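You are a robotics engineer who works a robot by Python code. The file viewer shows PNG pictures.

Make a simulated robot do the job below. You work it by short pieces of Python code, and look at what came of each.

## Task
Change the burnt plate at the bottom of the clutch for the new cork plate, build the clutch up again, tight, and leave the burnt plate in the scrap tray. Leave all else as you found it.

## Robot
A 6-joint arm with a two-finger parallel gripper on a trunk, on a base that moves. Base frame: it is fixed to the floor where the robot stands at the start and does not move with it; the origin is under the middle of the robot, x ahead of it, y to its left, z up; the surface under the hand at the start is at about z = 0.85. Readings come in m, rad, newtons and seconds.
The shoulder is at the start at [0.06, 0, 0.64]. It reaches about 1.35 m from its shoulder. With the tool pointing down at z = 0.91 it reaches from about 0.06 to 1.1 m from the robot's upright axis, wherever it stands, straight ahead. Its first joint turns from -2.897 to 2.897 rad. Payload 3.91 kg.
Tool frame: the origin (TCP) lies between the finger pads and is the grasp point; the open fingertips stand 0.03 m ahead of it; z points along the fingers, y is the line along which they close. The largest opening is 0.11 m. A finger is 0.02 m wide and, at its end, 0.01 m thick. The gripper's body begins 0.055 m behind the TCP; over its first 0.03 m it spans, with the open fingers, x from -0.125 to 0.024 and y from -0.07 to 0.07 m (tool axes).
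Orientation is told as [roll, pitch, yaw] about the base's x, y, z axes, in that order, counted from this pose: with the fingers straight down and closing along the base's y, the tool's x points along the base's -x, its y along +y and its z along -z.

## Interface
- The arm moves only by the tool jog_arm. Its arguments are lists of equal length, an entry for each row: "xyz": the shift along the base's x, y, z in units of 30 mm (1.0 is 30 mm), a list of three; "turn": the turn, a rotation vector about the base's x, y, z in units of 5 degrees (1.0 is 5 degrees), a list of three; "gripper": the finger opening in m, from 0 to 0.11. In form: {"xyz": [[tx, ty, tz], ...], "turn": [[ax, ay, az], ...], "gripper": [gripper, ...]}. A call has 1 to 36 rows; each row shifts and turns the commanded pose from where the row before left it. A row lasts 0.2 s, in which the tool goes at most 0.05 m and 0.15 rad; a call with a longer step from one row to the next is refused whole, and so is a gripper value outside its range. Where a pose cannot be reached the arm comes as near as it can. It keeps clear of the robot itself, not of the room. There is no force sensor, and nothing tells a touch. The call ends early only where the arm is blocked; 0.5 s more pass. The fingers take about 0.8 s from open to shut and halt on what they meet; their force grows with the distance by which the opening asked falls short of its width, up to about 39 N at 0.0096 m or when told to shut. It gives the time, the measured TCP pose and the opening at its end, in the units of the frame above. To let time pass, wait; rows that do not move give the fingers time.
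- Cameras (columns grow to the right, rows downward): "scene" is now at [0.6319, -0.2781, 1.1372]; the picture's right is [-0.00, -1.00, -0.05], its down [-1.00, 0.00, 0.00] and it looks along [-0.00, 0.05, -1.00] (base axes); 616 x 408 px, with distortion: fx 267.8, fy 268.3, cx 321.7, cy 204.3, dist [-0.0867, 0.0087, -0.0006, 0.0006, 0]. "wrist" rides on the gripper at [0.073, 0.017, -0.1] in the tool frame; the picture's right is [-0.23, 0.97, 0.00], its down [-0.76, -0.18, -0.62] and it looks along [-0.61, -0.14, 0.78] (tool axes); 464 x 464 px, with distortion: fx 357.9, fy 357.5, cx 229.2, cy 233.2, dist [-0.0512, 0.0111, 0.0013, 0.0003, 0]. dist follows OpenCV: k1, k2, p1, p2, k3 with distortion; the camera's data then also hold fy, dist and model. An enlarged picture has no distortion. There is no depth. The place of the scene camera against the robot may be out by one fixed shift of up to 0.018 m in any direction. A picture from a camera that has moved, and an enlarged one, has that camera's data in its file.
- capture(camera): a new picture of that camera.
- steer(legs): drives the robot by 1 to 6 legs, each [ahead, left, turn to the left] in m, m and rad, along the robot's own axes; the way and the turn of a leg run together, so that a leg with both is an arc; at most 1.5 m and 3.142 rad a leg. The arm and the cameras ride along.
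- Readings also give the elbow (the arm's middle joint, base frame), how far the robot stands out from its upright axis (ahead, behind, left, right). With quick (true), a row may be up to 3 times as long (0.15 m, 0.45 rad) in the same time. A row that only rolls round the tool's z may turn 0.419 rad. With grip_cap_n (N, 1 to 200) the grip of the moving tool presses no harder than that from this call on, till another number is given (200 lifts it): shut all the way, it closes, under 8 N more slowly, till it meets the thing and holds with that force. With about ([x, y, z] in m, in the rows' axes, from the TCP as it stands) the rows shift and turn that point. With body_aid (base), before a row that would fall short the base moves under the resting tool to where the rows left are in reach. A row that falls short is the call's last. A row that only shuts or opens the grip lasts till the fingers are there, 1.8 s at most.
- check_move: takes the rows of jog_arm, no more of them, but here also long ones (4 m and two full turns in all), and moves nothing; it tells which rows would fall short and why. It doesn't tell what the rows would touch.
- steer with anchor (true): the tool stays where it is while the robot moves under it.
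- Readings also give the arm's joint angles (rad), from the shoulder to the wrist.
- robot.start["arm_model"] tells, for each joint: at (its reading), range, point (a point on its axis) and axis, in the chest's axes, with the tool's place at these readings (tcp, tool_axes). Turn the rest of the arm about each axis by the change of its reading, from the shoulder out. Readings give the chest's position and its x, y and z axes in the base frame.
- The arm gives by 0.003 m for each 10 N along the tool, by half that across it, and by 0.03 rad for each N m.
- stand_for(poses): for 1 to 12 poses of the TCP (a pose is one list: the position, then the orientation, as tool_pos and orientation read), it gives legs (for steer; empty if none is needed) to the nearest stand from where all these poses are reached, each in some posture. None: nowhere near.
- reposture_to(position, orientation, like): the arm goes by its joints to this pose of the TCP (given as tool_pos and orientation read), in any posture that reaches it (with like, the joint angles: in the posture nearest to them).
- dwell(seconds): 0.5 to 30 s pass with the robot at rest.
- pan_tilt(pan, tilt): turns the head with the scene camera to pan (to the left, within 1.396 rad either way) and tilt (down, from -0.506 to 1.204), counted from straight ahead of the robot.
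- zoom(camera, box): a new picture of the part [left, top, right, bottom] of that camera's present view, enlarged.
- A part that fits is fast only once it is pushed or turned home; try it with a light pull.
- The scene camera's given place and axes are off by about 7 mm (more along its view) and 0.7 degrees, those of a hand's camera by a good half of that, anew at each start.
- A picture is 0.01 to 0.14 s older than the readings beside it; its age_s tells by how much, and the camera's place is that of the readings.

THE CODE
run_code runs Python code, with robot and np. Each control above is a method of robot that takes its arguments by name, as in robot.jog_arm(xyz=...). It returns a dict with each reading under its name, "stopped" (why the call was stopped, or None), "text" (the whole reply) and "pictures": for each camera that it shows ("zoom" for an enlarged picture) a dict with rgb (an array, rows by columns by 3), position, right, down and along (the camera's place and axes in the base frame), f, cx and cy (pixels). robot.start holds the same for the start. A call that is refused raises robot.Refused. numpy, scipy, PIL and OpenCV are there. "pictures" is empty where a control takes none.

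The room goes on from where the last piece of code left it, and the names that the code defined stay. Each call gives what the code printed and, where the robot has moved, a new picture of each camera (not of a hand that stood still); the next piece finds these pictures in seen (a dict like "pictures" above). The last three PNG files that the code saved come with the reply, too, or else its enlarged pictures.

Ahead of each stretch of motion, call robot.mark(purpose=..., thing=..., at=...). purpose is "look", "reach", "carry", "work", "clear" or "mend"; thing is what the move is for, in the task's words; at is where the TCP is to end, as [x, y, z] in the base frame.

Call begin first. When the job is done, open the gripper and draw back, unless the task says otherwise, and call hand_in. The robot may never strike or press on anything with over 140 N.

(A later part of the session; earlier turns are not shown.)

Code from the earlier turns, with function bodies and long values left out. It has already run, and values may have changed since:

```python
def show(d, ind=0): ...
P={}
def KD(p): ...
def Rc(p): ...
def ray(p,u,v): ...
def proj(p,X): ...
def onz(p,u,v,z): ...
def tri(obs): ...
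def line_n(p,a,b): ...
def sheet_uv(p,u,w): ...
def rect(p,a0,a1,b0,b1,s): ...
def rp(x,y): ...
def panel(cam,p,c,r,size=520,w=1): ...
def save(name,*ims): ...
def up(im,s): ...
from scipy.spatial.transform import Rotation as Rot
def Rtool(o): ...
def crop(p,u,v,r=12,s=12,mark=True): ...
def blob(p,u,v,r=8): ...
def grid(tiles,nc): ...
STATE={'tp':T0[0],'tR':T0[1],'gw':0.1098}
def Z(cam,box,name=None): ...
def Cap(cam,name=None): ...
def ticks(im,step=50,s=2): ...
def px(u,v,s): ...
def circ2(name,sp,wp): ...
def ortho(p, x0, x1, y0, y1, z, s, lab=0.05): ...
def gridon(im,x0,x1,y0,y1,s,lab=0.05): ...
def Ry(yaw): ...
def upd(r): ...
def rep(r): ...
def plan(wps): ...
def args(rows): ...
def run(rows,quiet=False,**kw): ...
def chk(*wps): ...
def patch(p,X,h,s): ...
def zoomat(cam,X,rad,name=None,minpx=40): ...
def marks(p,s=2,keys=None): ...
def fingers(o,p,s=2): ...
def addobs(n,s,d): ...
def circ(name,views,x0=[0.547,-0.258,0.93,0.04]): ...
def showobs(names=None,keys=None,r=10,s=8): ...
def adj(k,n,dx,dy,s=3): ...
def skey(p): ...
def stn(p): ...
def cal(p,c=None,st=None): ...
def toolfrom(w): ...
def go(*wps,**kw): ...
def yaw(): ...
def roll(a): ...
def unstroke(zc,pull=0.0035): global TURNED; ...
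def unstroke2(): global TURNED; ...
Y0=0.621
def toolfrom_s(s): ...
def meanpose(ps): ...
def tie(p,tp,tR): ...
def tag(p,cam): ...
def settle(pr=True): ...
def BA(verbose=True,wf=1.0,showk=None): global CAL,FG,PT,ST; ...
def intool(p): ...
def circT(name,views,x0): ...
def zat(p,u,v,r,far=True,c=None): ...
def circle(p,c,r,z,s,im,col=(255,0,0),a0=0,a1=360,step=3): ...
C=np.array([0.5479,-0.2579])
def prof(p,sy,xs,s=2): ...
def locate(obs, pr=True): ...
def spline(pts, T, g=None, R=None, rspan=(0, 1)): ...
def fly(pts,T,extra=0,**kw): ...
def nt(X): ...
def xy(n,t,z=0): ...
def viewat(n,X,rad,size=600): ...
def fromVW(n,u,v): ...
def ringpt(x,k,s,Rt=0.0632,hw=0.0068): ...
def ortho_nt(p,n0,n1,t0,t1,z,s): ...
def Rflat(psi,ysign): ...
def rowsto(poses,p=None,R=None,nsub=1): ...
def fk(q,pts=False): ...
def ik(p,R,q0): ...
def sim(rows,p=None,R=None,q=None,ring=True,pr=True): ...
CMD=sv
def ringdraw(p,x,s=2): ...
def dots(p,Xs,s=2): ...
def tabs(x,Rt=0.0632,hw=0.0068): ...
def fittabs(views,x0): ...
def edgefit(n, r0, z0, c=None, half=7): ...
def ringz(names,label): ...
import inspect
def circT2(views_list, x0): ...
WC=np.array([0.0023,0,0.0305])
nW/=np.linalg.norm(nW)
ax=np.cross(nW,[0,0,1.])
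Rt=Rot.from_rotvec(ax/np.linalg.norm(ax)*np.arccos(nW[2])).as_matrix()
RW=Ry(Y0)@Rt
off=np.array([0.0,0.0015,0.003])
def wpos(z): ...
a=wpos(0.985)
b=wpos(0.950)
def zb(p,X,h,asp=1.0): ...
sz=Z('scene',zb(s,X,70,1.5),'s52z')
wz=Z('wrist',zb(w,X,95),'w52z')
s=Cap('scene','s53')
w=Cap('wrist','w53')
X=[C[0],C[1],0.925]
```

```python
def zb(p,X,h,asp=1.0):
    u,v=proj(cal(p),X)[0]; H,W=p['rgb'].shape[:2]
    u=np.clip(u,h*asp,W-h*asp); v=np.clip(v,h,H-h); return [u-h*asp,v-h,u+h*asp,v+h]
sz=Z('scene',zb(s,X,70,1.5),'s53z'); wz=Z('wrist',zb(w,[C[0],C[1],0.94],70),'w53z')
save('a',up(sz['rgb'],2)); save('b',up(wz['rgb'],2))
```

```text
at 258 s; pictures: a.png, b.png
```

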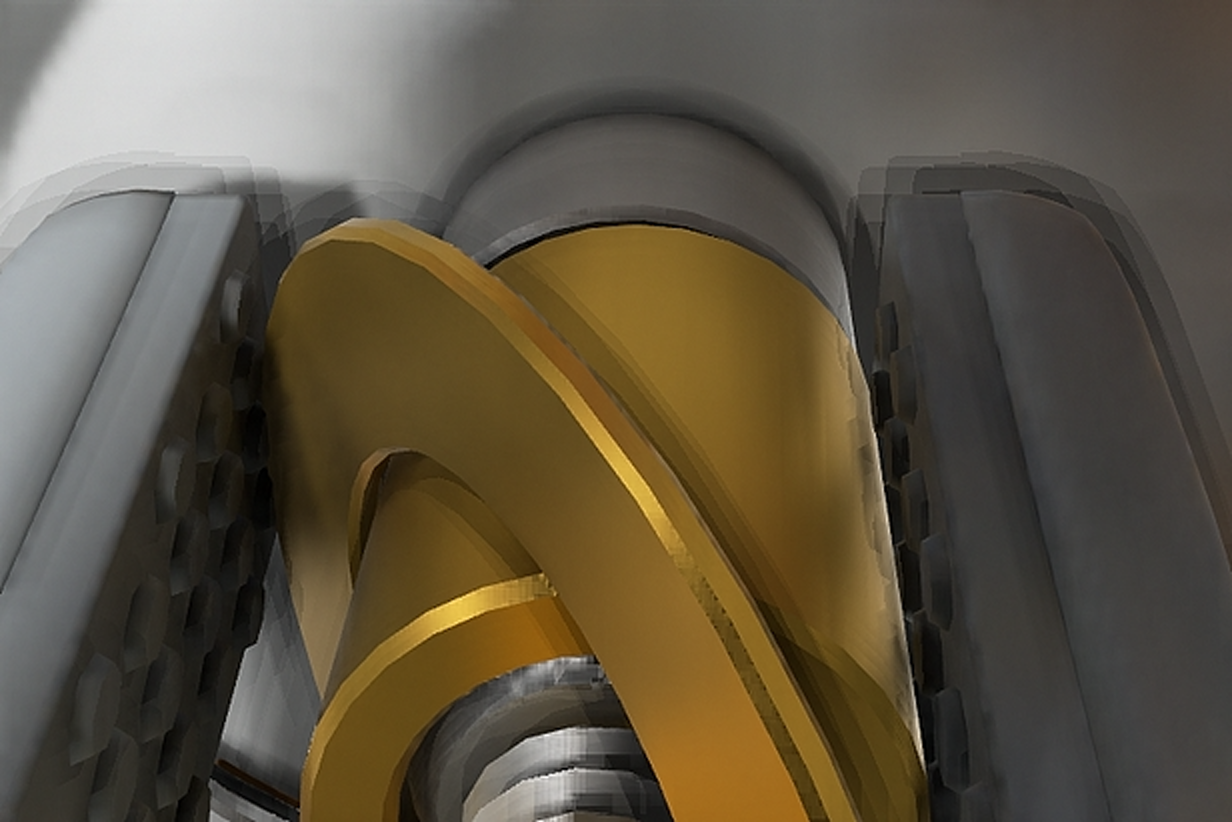

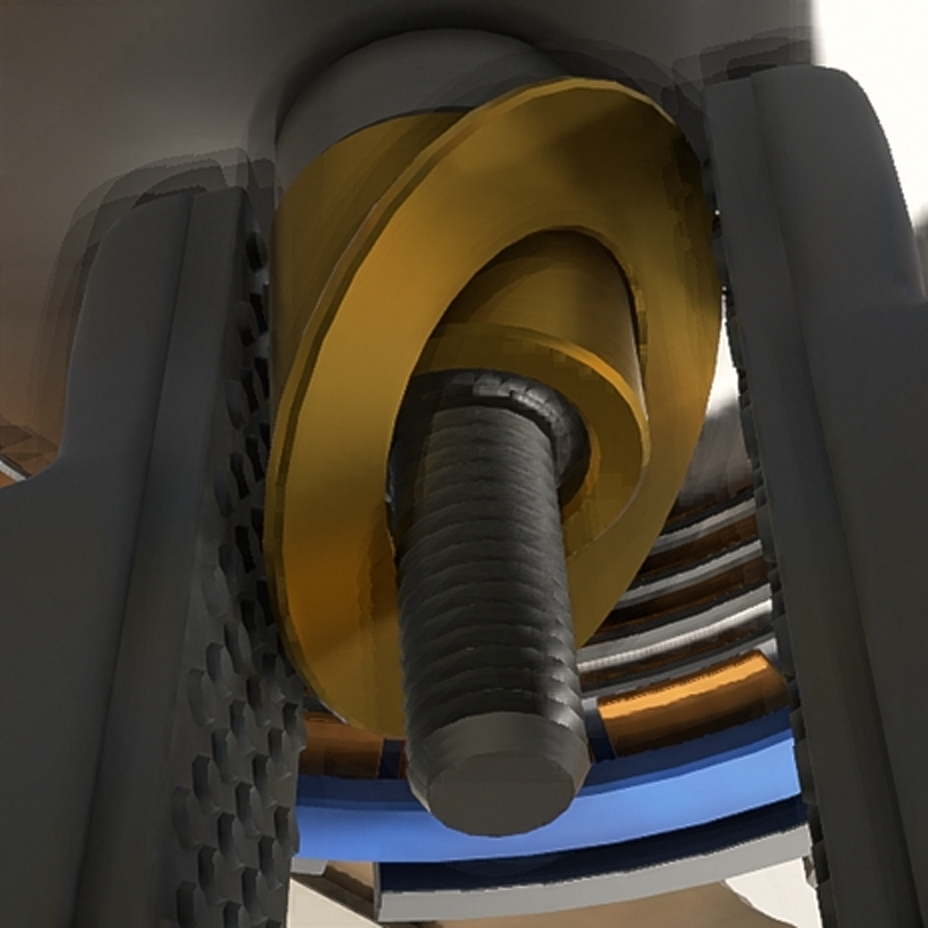

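```python
robot.mark(purpose='mend',thing='brass washer',at=[0.548,-0.258,0.99])
go(dict(g=0.05,d=[0,0,0.0005],n=2),dict(p=[C[0]+0.0008,C[1]-0.002,0.9875],R=Ry(Y0),v=0.06,ease=True))
s=Cap('scene','s54'); w=Cap('wrist','w54')
X=[C[0],C[1],0.938]
sz=Z('scene',zb(s,X,65,1.5),'s54z'); wz=Z('wrist',zb(w,X,75),'w54z')
save('a',up(sz['rgb'],2)); save('b',up(wz['rgb'],2))
```

```text
t 260.8 pos [ 0.5476 -0.2571  0.9908] ori [0.002, -0.003, 0.623] gw 0.0498 err mm [-1.1  2.8  3.3] rot [ 0.003 -0.001  0.002] q7 -1.112 stopped None
  settled [ 0.5475 -0.2573  0.9909] err mm [-1.2  2.6  3.4] rot [ 0.003 -0.     0.002]
at 261 s; pictures: scene, wrist, a.png, b.png
```

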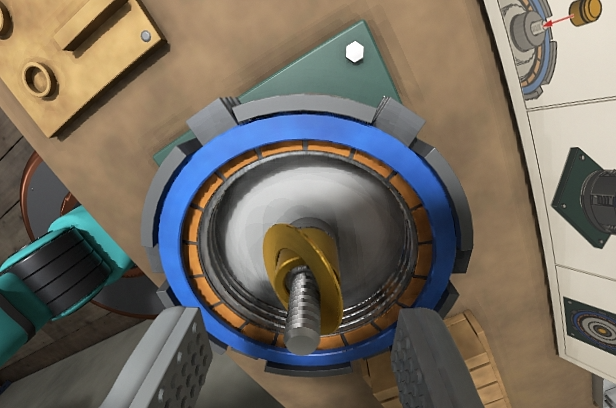

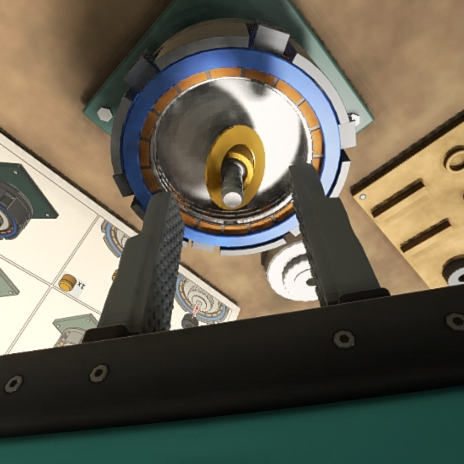

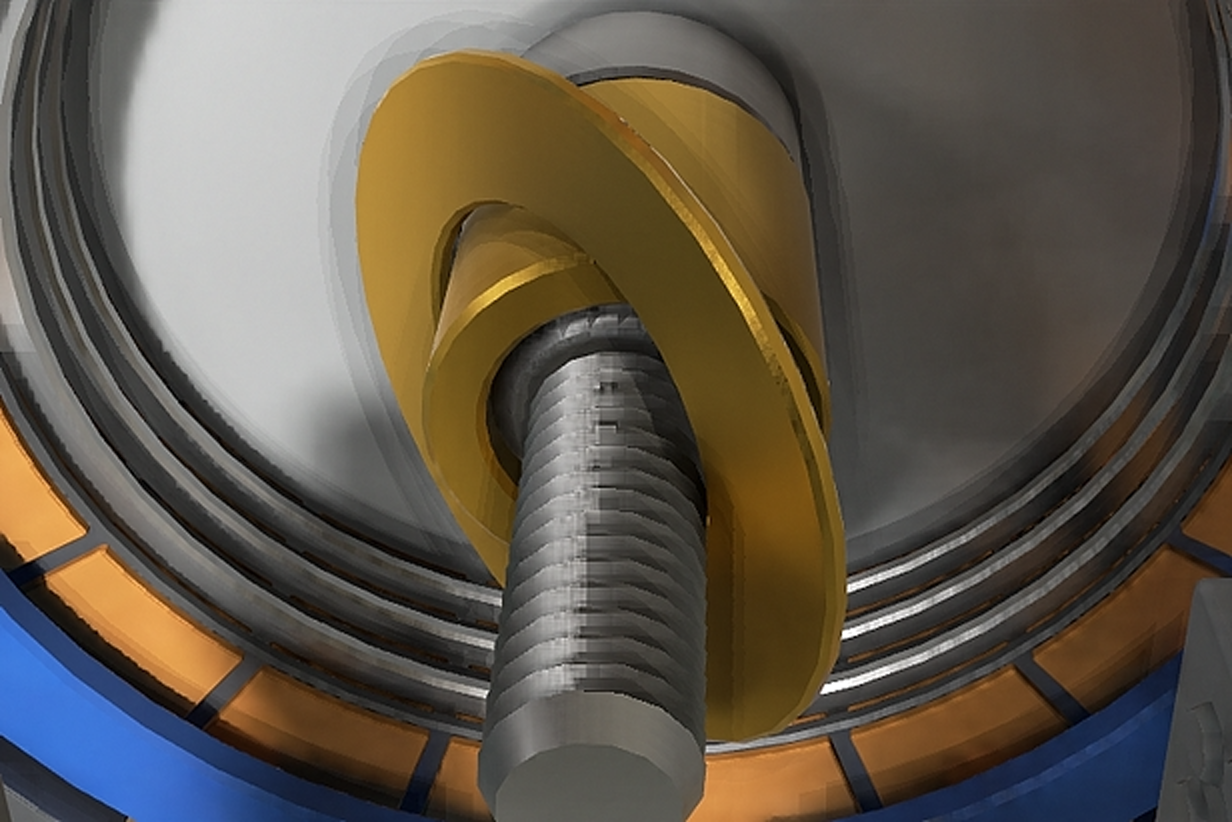

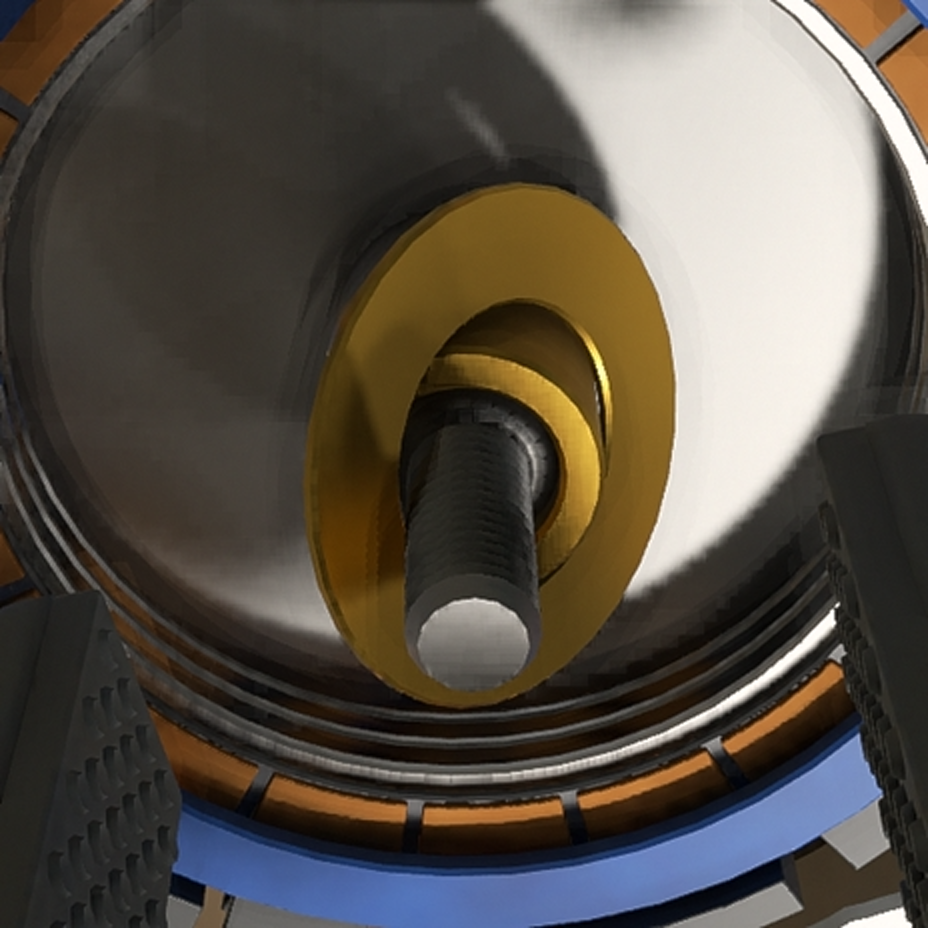

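```python
vo=[('s54z',2,[(357,200),(375,120),(460,58),(560,100),(690,235),(790,400),(835,560),(805,700),(750,738),(385,360),(470,545)]),
    ('w54z',2,[(675,385),(640,255),(530,185),(420,225),(345,335),(313,480),(350,640),(470,705),(560,675),(640,565)])]
vi=[('s54z',2,[(432,280),(480,202),(560,228),(640,320),(700,460)]),('w54z',2,[(520,299),(580,325),(612,410),(445,345),(402,440)])]
x=circT2([(vo,0),(vi,1)],[0,0.003,0.053,0,-1.0,0.0207,0.0123]); WT=x
n=np.array([x[3],x[4],1.]); n/=np.linalg.norm(n); print('tilt',np.degrees(np.arccos(n[2])),'n',n)
u=np.array([0,0,-1.])-n*(-n[2]); u/=np.linalg.norm(u); print('high edge',x[:3]+0.0207*u,'low edge',x[:3]-0.0207*u)
bt=circT('bush top',[('s54z',2,[(430,400),(455,335),(520,285),(590,263),(445,480),(500,540)]),('w54z',2,[(440,360),(500,364),(560,398),(598,470),(575,545),(545,572)])],[0,0,0.05,0.0108])
sh=circT('shaft top',[('w54z',2,[(418,645),(529,642),(474,597),(474,690)]),('s54z',2,[(494,810),(520,765),(590,743),(660,765),(686,810)])],[0,0,0.026,0.004])
```

```text
[ 0.0007  0.0029  0.0532 -0.0351 -1.0482  0.0207  0.0123] 0.0004 [-0.1 -0.3  0.1 -0.2 -0.4  0.2  0.4 -0.3 -0.4 -0.2  0.4 -0.2  0.   0.   0.3  0.2  0.1  0.2 -0.2  0.4 -0.1  0.1  0.1  0.2 -0.  -0.2 -0.1  0.1  0.2 -0.3 -0.1]
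tilt 46.36400044872205 n [-0.0242 -0.7233  0.6901]
high edge [ 0.0002 -0.0114  0.0382] low edge [0.0012 0.0172 0.0682]
bush top [ 0.0003 -0.001   0.0509  0.0108] 0.0003
shaft top [ 0.0005 -0.0004  0.0272  0.004 ] 0.0001
at 261 s; pictures: none, as the robot has not moved
```

```python
ty=CMD['R'][:,1].copy(); tx=CMD['R'][:,0].copy()
go(dict(d=ty*(0.025-0.0075-0.0007)+tx*0.0003+np.array([0,0,-0.006]),v=0.04,ease=True))
s=Cap('scene','s55'); w=Cap('wrist','w55')
X=[C[0],C[1],0.945]
sz=Z('scene',zb(s,X,65,1.5),'s55z'); wz=Z('wrist',zb(w,X,75),'w55z')
save('a',up(sz['rgb'],2)); save('b',up(wz['rgb'],2))
```

```text
t 262.1 pos [ 0.5386 -0.245   0.9845] ori [0.002, -0.003, 0.623] gw 0.0498 err mm [-0.1  1.4  3. ] rot [ 0.003 -0.001  0.002] q7 -1.1 stopped None
  settled [ 0.5379 -0.245   0.9846] err mm [-0.8  1.4  3.1] rot [ 0.004 -0.001  0.002]
at 262 s; pictures: scene, wrist, a.png, b.png
```

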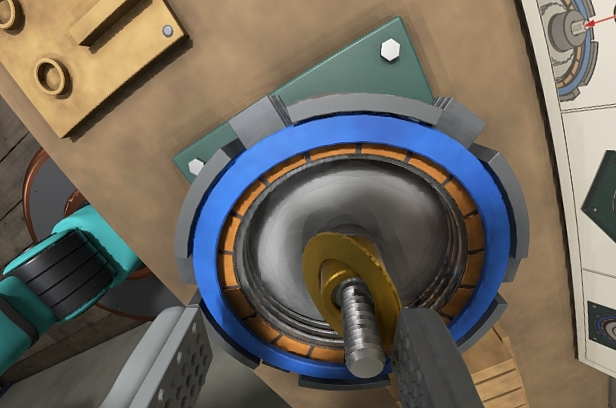

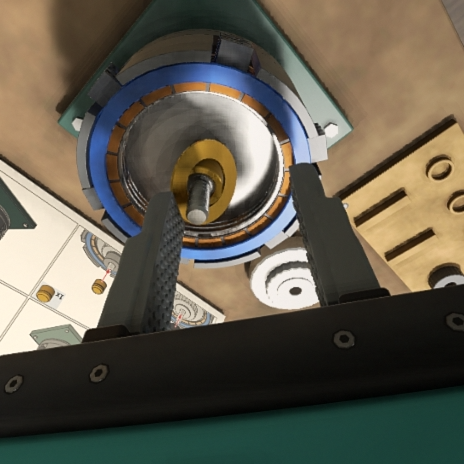

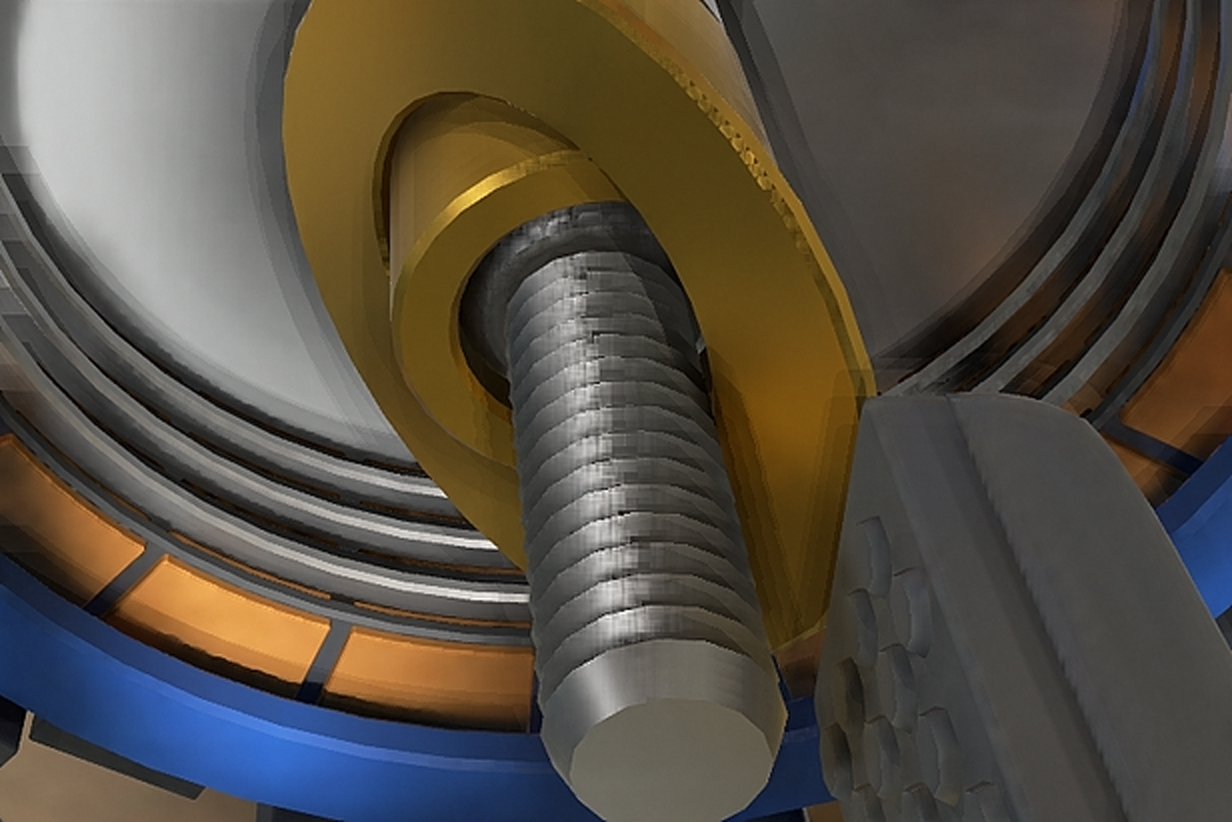

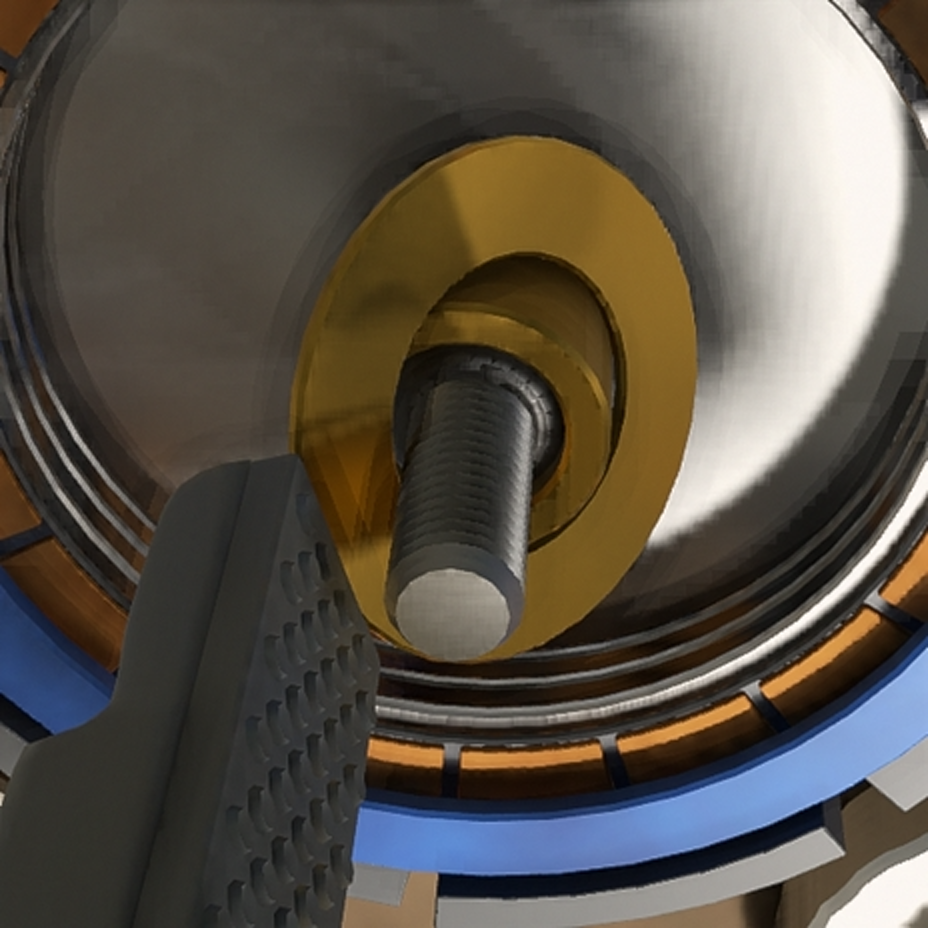

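```python
sh=circT('shaft top',[('w55z',2,[(396,612),(508,610),(452,569),(452,657)]),('s55z',2,[(570,770),(610,712),(670,698),(740,720),(768,770)])],[0,-0.016,0.02,0.004])
vo=[('s55z',2,[(283,120),(305,20),(320,300),(400,430),(500,545),(830,305),(740,170),(620,40)]),
    ('w55z',2,[(697,355),(660,205),(540,136),(440,160),(340,270),(302,380),(560,645),(650,535)])]
vi=[('s55z',2,[(374,170),(460,92),(560,135),(650,225),(700,330)]),('w55z',2,[(525,253),(590,282),(627,385),(440,300),(395,400),(590,500)])]
x=circT2([(vo,0),(vi,1)],[0,-0.012,0.047,0,-1.0,0.0207,0.0123])
n=np.array([x[3],x[4],1.]); n/=np.linalg.norm(n); u=np.array([0,0,-1.])-n*(-n[2]); u/=np.linalg.norm(u); print('high edge',x[:3]+0.0207*u)
for nm,uv in [('s55z',(866,399)),('w55z',(299,455))]:
    o,d=ray(intool(P[nm]),*px(*uv,2))
    for z in (0.029,0.030,0.031): print(nm,z,o+d*(z-o[2])/d[2])
```

```text
shaft top [-0.0001 -0.0163  0.0204  0.0039] 0.0002
[ 0.0002 -0.013   0.0465 -0.0541 -1.0475  0.0207  0.0122] 0.0007 [-0.2 -0.3  0.6 -0.2 -0.2  0.2 -0.5 -0.4 -0.2  0.6  0.2  0.2  0.   0.1  0.7 -0.5  0.1  0.2  0.2  0.4  0.  -0.2 -0.2  0.  -0.3 -0.2 -0.1]
high edge [-0.0006 -0.0272  0.0315]
s55z 0.029 [-0.0105 -0.0251  0.029 ]
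s55z 0.03 [-0.0095 -0.0255  0.03  ]
s55z 0.031 [-0.0084 -0.0259  0.031 ]
w55z 0.029 [ 0.0099 -0.0253  0.029 ]
w55z 0.03 [ 0.0093 -0.0256  0.03  ]
w55z 0.031 [ 0.0088 -0.0259  0.031 ]
at 262 s; pictures: none, as the robot has not moved
```

```python
dz=np.array([0,0,1.])
go(dict(d=ty*0.0014-dz*0.0018,n=2),dict(d=-ty*0.003-dz*0.003,n=2),dict(d=-ty*0.0065-dz*0.007,n=4))
s=Cap('scene','s56'); w=Cap('wrist','w56')
X=[C[0],C[1],0.93]
sz=Z('scene',zb(s,X,75,1.5),'s56z'); wz=Z('wrist',zb(w,X,85),'w56z')
save('a',up(sz['rgb'],2)); save('b',up(wz['rgb'],2))
```

```text
t 264.0 pos [ 0.5423 -0.2496  0.9724] ori [0.002, -0.003, 0.623] gw 0.0498 err mm [-1.1  3.4  2.7] rot [ 0.003 -0.001  0.002] q7 -1.105 stopped None
  settled [ 0.542  -0.2504  0.9722] err mm [-1.4  2.6  2.5] rot [ 0.004 -0.001  0.002]
at 264 s; pictures: scene, wrist, a.png, b.png
```

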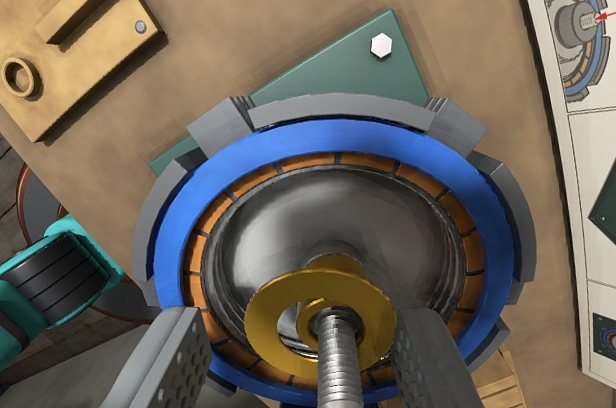

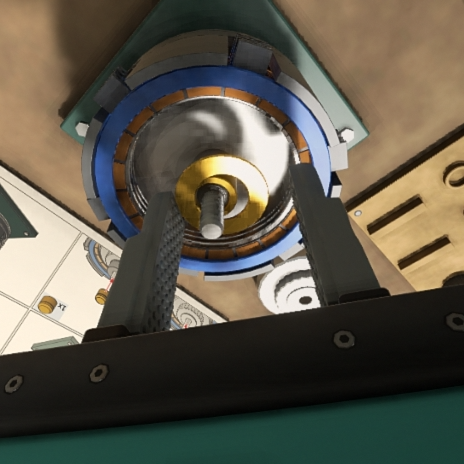

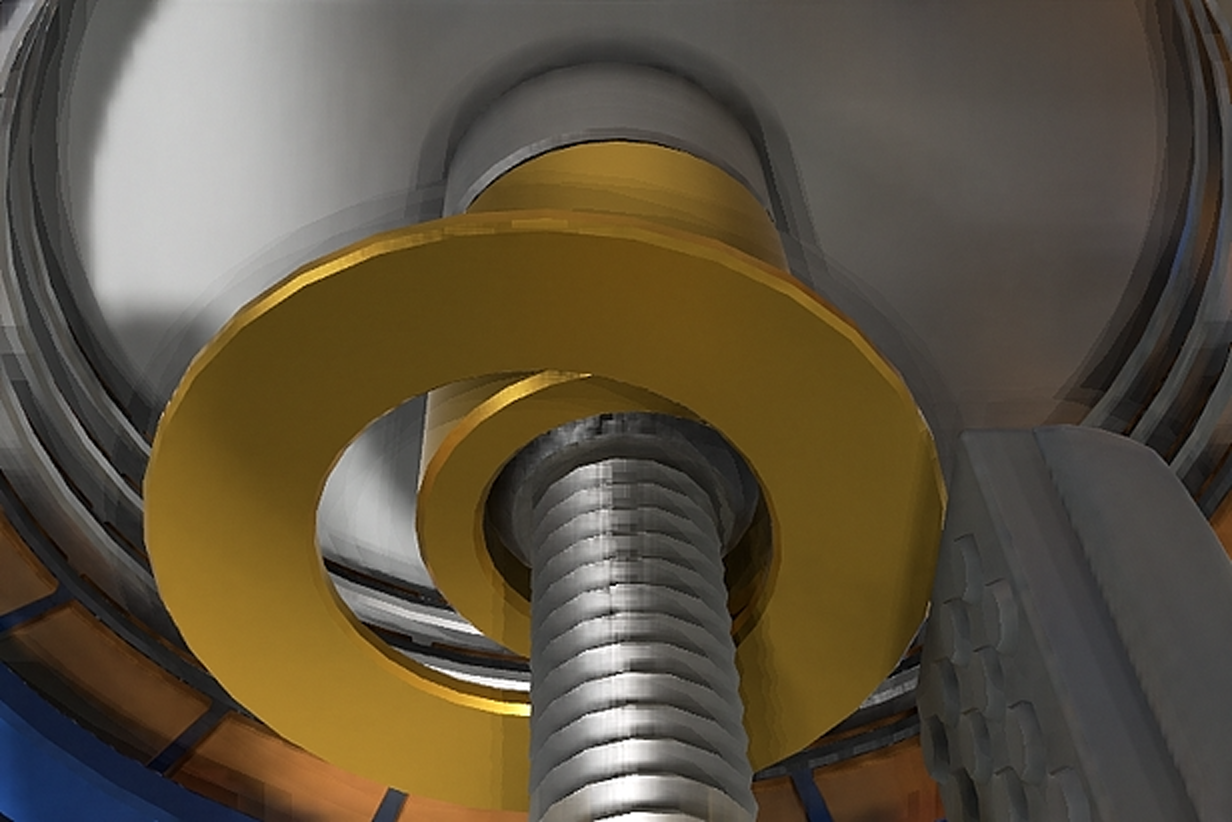

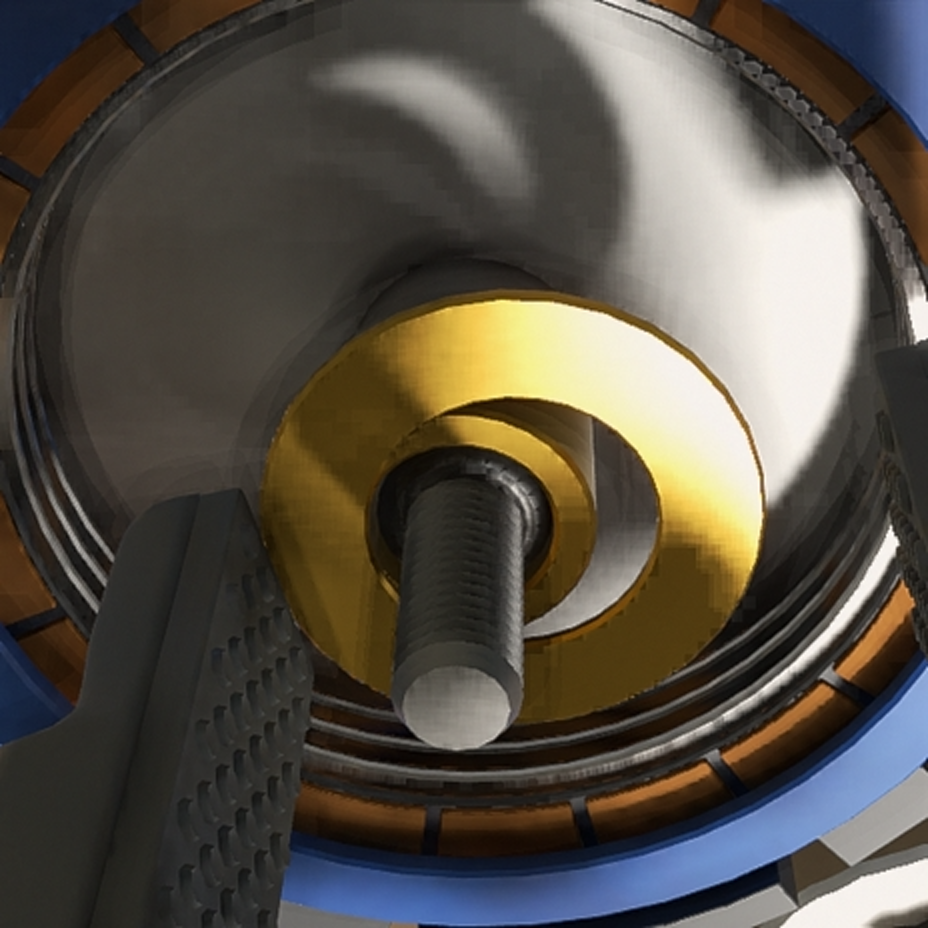

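```python
vo=[('s56z',2,[(146,510),(180,395),(300,280),(530,229),(750,275),(890,390),(941,500),(880,680),(240,715),(380,790)]),
    ('w56z',2,[(763,500),(715,390),(520,299),(370,335),(270,470),(330,660),(560,718),(700,640)])]
vi=[('s56z',2,[(314,520),(380,415),(540,371),(700,420),(779,530),(400,677)]),('w56z',2,[(510,397),(620,435),(663,520),(600,620),(365,520),(420,425)])]
x=circT2([(vo,0),(vi,1)],[0,-0.004,0.031,0,0,0.0207,0.0123])
bt=circT('bush top',[('s56z',2,[(428,510),(460,440),(540,388),(450,590),(500,640)]),('w56z',2,[(470,417),(540,445),(585,520),(560,585)])],[0,-0.009,0.032,0.0108])
sh=circT('shaft top',[('w56z',2,[(403,708),(511,706),(457,665),(457,750)])],[0,-0.009,0.008,0.004])
o,d=ray(intool(P['w56z']),*px(457,707,2)); print(o+d*(bt[2]-0.0237-o[2])/d[2])
```

```text
[ 0.0001 -0.0053  0.031   0.0158 -0.0259  0.0206  0.0122] 0.0006 [ 0.1  0.1  0.3 -0.  -0.1 -0.3 -0.  -0.4  0.4  0.  -0.  -0.3  0.   0.2 -0.1  0.4  0.2 -0.6 -0.1  0.2  0.  -0.1  0.1 -0.1 -0.  -0.1  0.1 -0.1  0.1  0.1]
bush top [ 0.     -0.01    0.0326  0.0107] 0.0005
shaft top [ 0.084   0.017  -0.1032  0.    ] 0.0
[-0.0005 -0.0096  0.0089]
at 264 s; pictures: none, as the robot has not moved
```

```python
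R0=CMD['R'].copy(); cn=CMD['p']+R0@np.array([0,-0.025,0.030])
def tcp_for(corner,a,g):
    R=R0@Rot.from_rotvec([a,0,0]).as_matrix(); return corner-R@np.array([0,-g/2,0.030]),R
wps=[]
for a,g,cy,cz in [(0.0,0.046,0.002,0.0003),(0.05,0.046,0.002,0.0005),(0.11,0.046,0.002,0.0005),(0.17,0.046,0.002,0.0005),(0.21,0.046,0.0015,0.0005),(0.21,0.046,0.0,0.0005),(0.21,0.042,0.001,0.0005)]:
    p,R=tcp_for(cn+ty*cy+dz*cz,a,g); wps.append(dict(p=p,R=R,g=g,n=1))
go(*wps)
s=Cap('scene','s57'); w=Cap('wrist','w57')
X=[C[0],C[1],0.935]
sz=Z('scene',zb(s,X,75,1.5),'s57z'); wz=Z('wrist',zb(w,X,85),'w57z')
save('a',up(sz['rgb'],2)); save('b',up(wz['rgb'],2))
```

```text
t 266.4 pos [ 0.5412 -0.2483  0.9669] ori [-0.211, 0.001, 0.62] gw 0.0432 err mm [-0.6  2.4  1.7] rot [-0.077  0.106  0.606] q7 -1.026 stopped None
  settled [ 0.5409 -0.2488  0.967 ] err mm [-0.9  1.9  1.8] rot [-0.026  0.034  0.198]
at 266 s; pictures: scene, wrist, a.png, b.png
```

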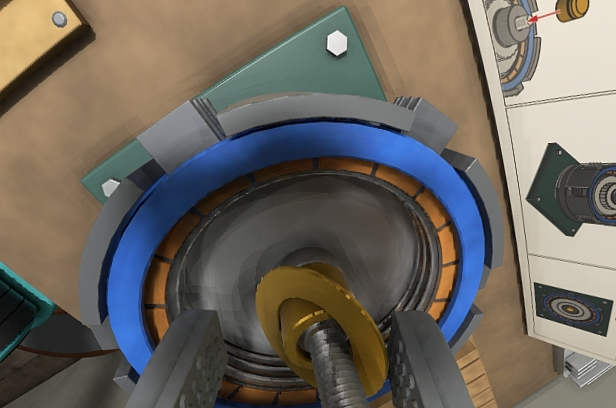

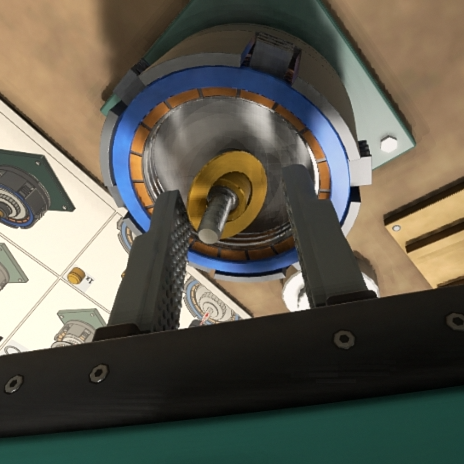

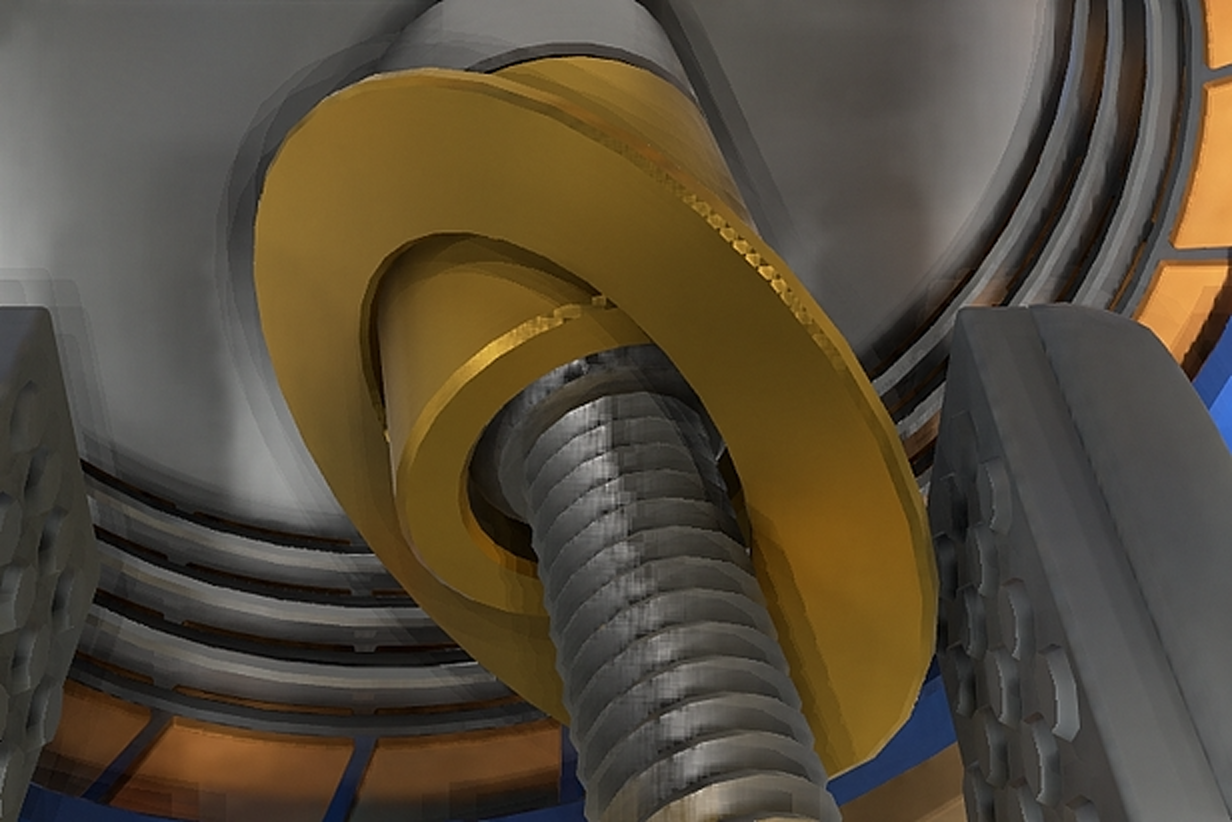

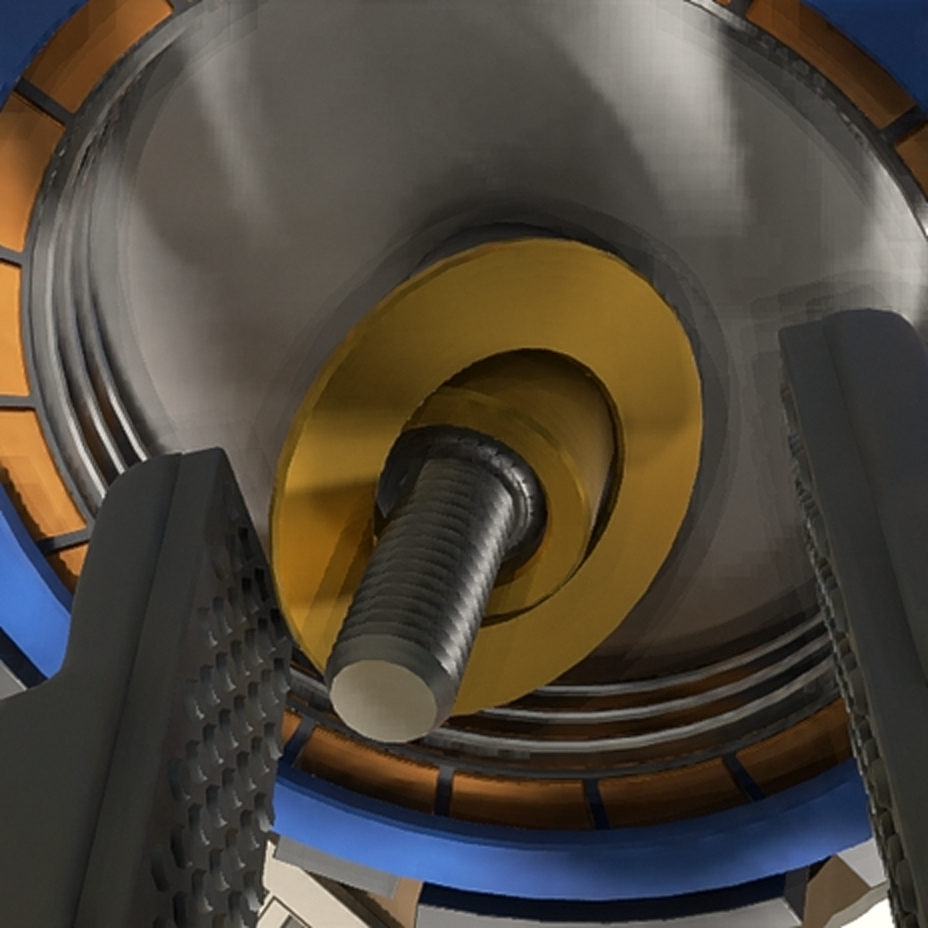

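```python
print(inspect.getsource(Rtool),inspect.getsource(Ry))
RB=R0.copy(); R0=np.diag([-1.,1.,-1.])
print(Ry(Y0)-RB); upd(STATE['r']); settle()
s=Cap('scene','s57'); w=Cap('wrist','w57')
sz=Z('scene',zb(s,X,75,1.5),'s57z'); wz=Z('wrist',zb(w,X,85),'w57z')
save('a',up(sz['rgb'],2)); save('b',up(wz['rgb'],2))
```

```text
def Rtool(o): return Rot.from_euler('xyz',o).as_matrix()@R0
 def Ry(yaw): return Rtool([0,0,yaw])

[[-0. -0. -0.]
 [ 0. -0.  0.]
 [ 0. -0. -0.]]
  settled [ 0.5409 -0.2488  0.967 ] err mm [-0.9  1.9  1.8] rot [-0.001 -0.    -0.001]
at 266 s; pictures: a.png, b.png
```

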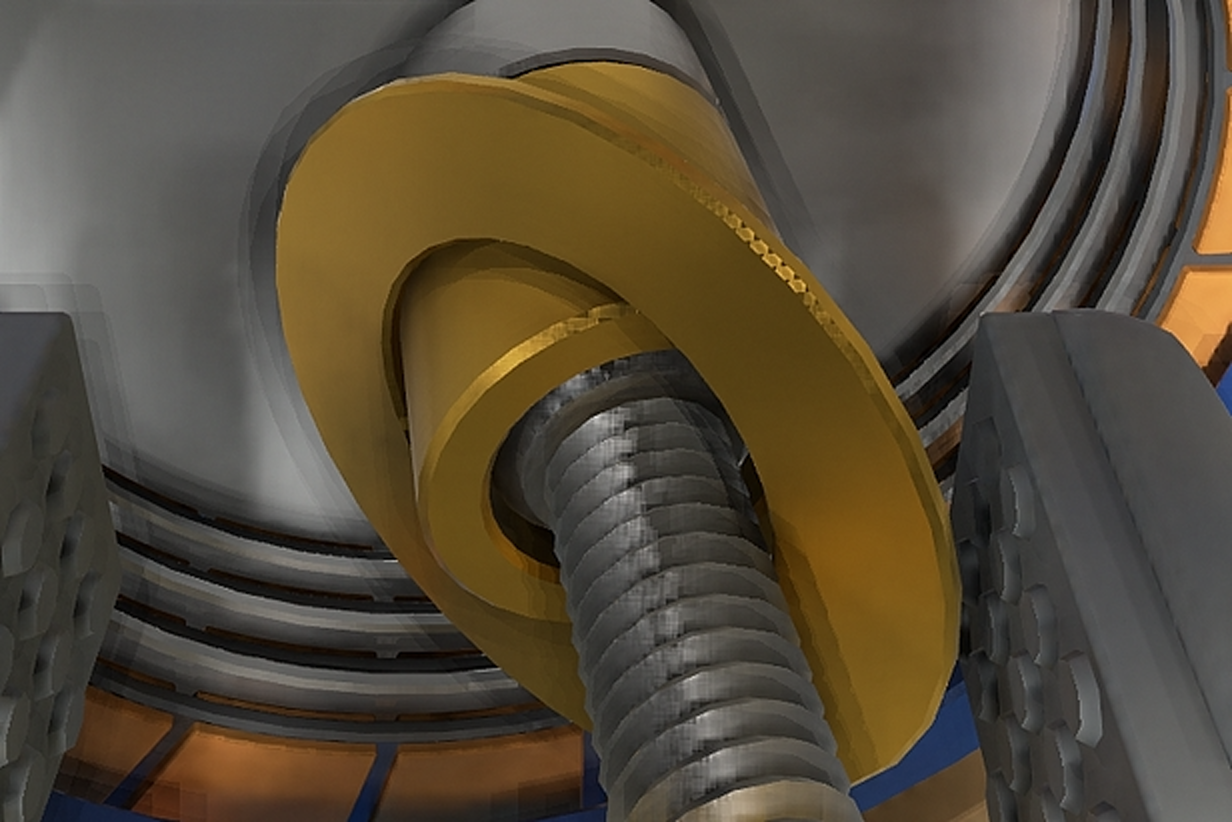

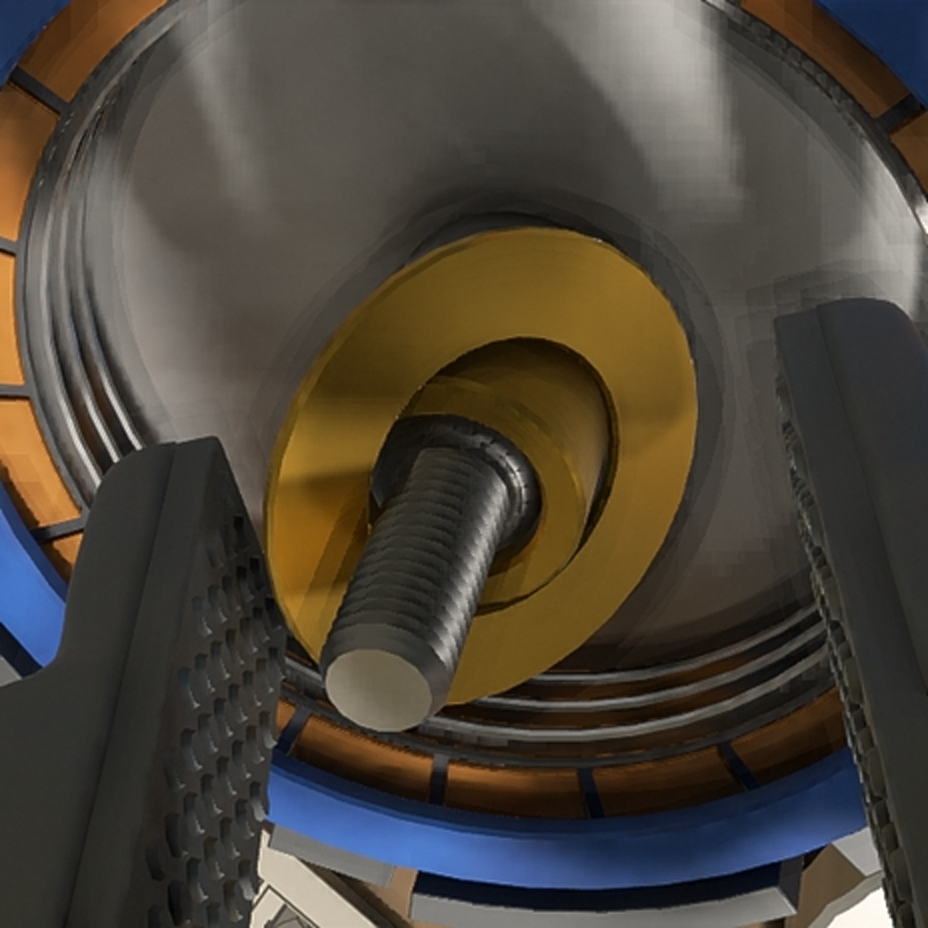

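```python
def rel(nm,bt,gw,x=None):
    q=cal(P[nm]); f=lambda v: (lambda W: np.round(1000*np.array([(W-bt[:3])@tx,(W-bt[:3])@ty,(W-bt[:3])[2]]),1))(q['tp']+q['tR']@np.array(v))
    print('corner -y',f([0,-gw/2,0.030]),'corner +y',f([0,gw/2,0.030]))
    if x is not None:
        n=np.array([x[3],x[4],1.]); n/=np.linalg.norm(n); dn=q['tR'].T@np.array([0,0,1.]); u=dn-n*(n@dn); u/=np.linalg.norm(u)
        print('tilt',np.degrees(np.arccos(abs(n@dn))).round(1),'centre',f(x[:3]),'high',f(x[:3]+0.0207*u),'low',f(x[:3]-0.0207*u))
bt=circ('bush top',[('s57z',2,[(430,510),(460,425),(520,360),(600,322),(460,585),(540,618)]),('w57z',2,[(450,385),(520,410),(570,480),(577,530),(530,590)])],[0.548,-0.258,0.94,0.0108])
vo=[('s57z',2,[(277,250),(310,145),(420,84),(560,120),(760,275),(900,460),(950,620),(925,730),(330,445),(480,650)]),
    ('w57z',2,[(697,390),(650,275),(540,228),(400,275),(300,400),(272,520),(490,697),(640,575)])]
vi=[('s57z',2,[(382,330),(410,260),(480,238),(600,280),(720,400),(765,490)]),('w57z',2,[(520,337),(590,365),(618,440),(420,390),(372,480)])]
x=circT2([(vo,0),(vi,1)],[0,-0.004,0.036,0,-0.7,0.0207,0.0123])
rel('w57z',bt,0.0432,x); print(STATE['gw'])
for nm,uv in [('s57z',(983,313)),('w57z',(216,437)),('s57z',(66,314)),('w57z',(775,319))]:
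    o,d=ray(intool(P[nm]),*px(*uv,2)); print(nm,o+d*(0.0297-o[2])/d[2])
```

```text
bush top [ 0.5477 -0.2585  0.94    0.0111] 0.0004
[ 0.0002 -0.0014  0.0301  0.0318 -0.677   0.0208  0.0124] 0.0008 [ 0.3  0.2  0.4 -0.1 -0.8 -0.2  0.  -0.2  0.   0.2 -0.1 -0.1 -0.1  0.4  0.4  0.2  0.  -0.4  0.3  0.2  0.1  0.3  0.2  0.1 -0.4 -0.5 -0.2 -0.3  0. ]
corner -y [ -0.  -15.6   2.2] corner +y [-0.1 26.7 -6.9]
tilt 46.2 centre [ 0.1  4.1 -2.2] high [  0.6 -10.2  12.8] low [ -0.4  18.4 -17.1]
0.0432
s57z [-0.0099 -0.0219  0.0297]
w57z [ 0.0096 -0.0226  0.0297]
s57z [-0.0098  0.0227  0.0297]
w57z [0.0096 0.0226 0.0297]
at 266 s; pictures: none, as the robot has not moved
```

```python
go(dict(d=dz*0.0125+ty*0.001,n=2),dict(d=ty*0.0075+dz*0.0005,n=2))
def look(k,X=(C[0],C[1],0.94),hs=75,hw=85):
    s=Cap('scene','s%s'%k); w=Cap('wrist','w%s'%k)
    sz=Z('scene',zb(s,X,hs,1.5),'s%sz'%k); wz=Z('wrist',zb(w,X,hw),'w%sz'%k)
    save('a',up(sz['rgb'],2)); save('b',up(wz['rgb'],2))
look(58)
rel('w58z',bt,STATE['gw']+0.001)
```

```text
t 267.7 pos [ 0.536  -0.2415  0.9808] ori [-0.209, 0.003, 0.62] gw 0.0432 err mm [-0.8  2.3  2.6] rot [-0.001  0.003 -0.001] q7 -1.023 stopped None
  settled [ 0.5355 -0.2422  0.9812] err mm [-1.3  1.6  3. ] rot [-0.001  0.002 -0.   ]
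corner -y [ 0.5 -7.5 16.4] corner +y [ 0.5 35.8  7.2]
at 268 s; pictures: scene, wrist, a.png, b.png
```

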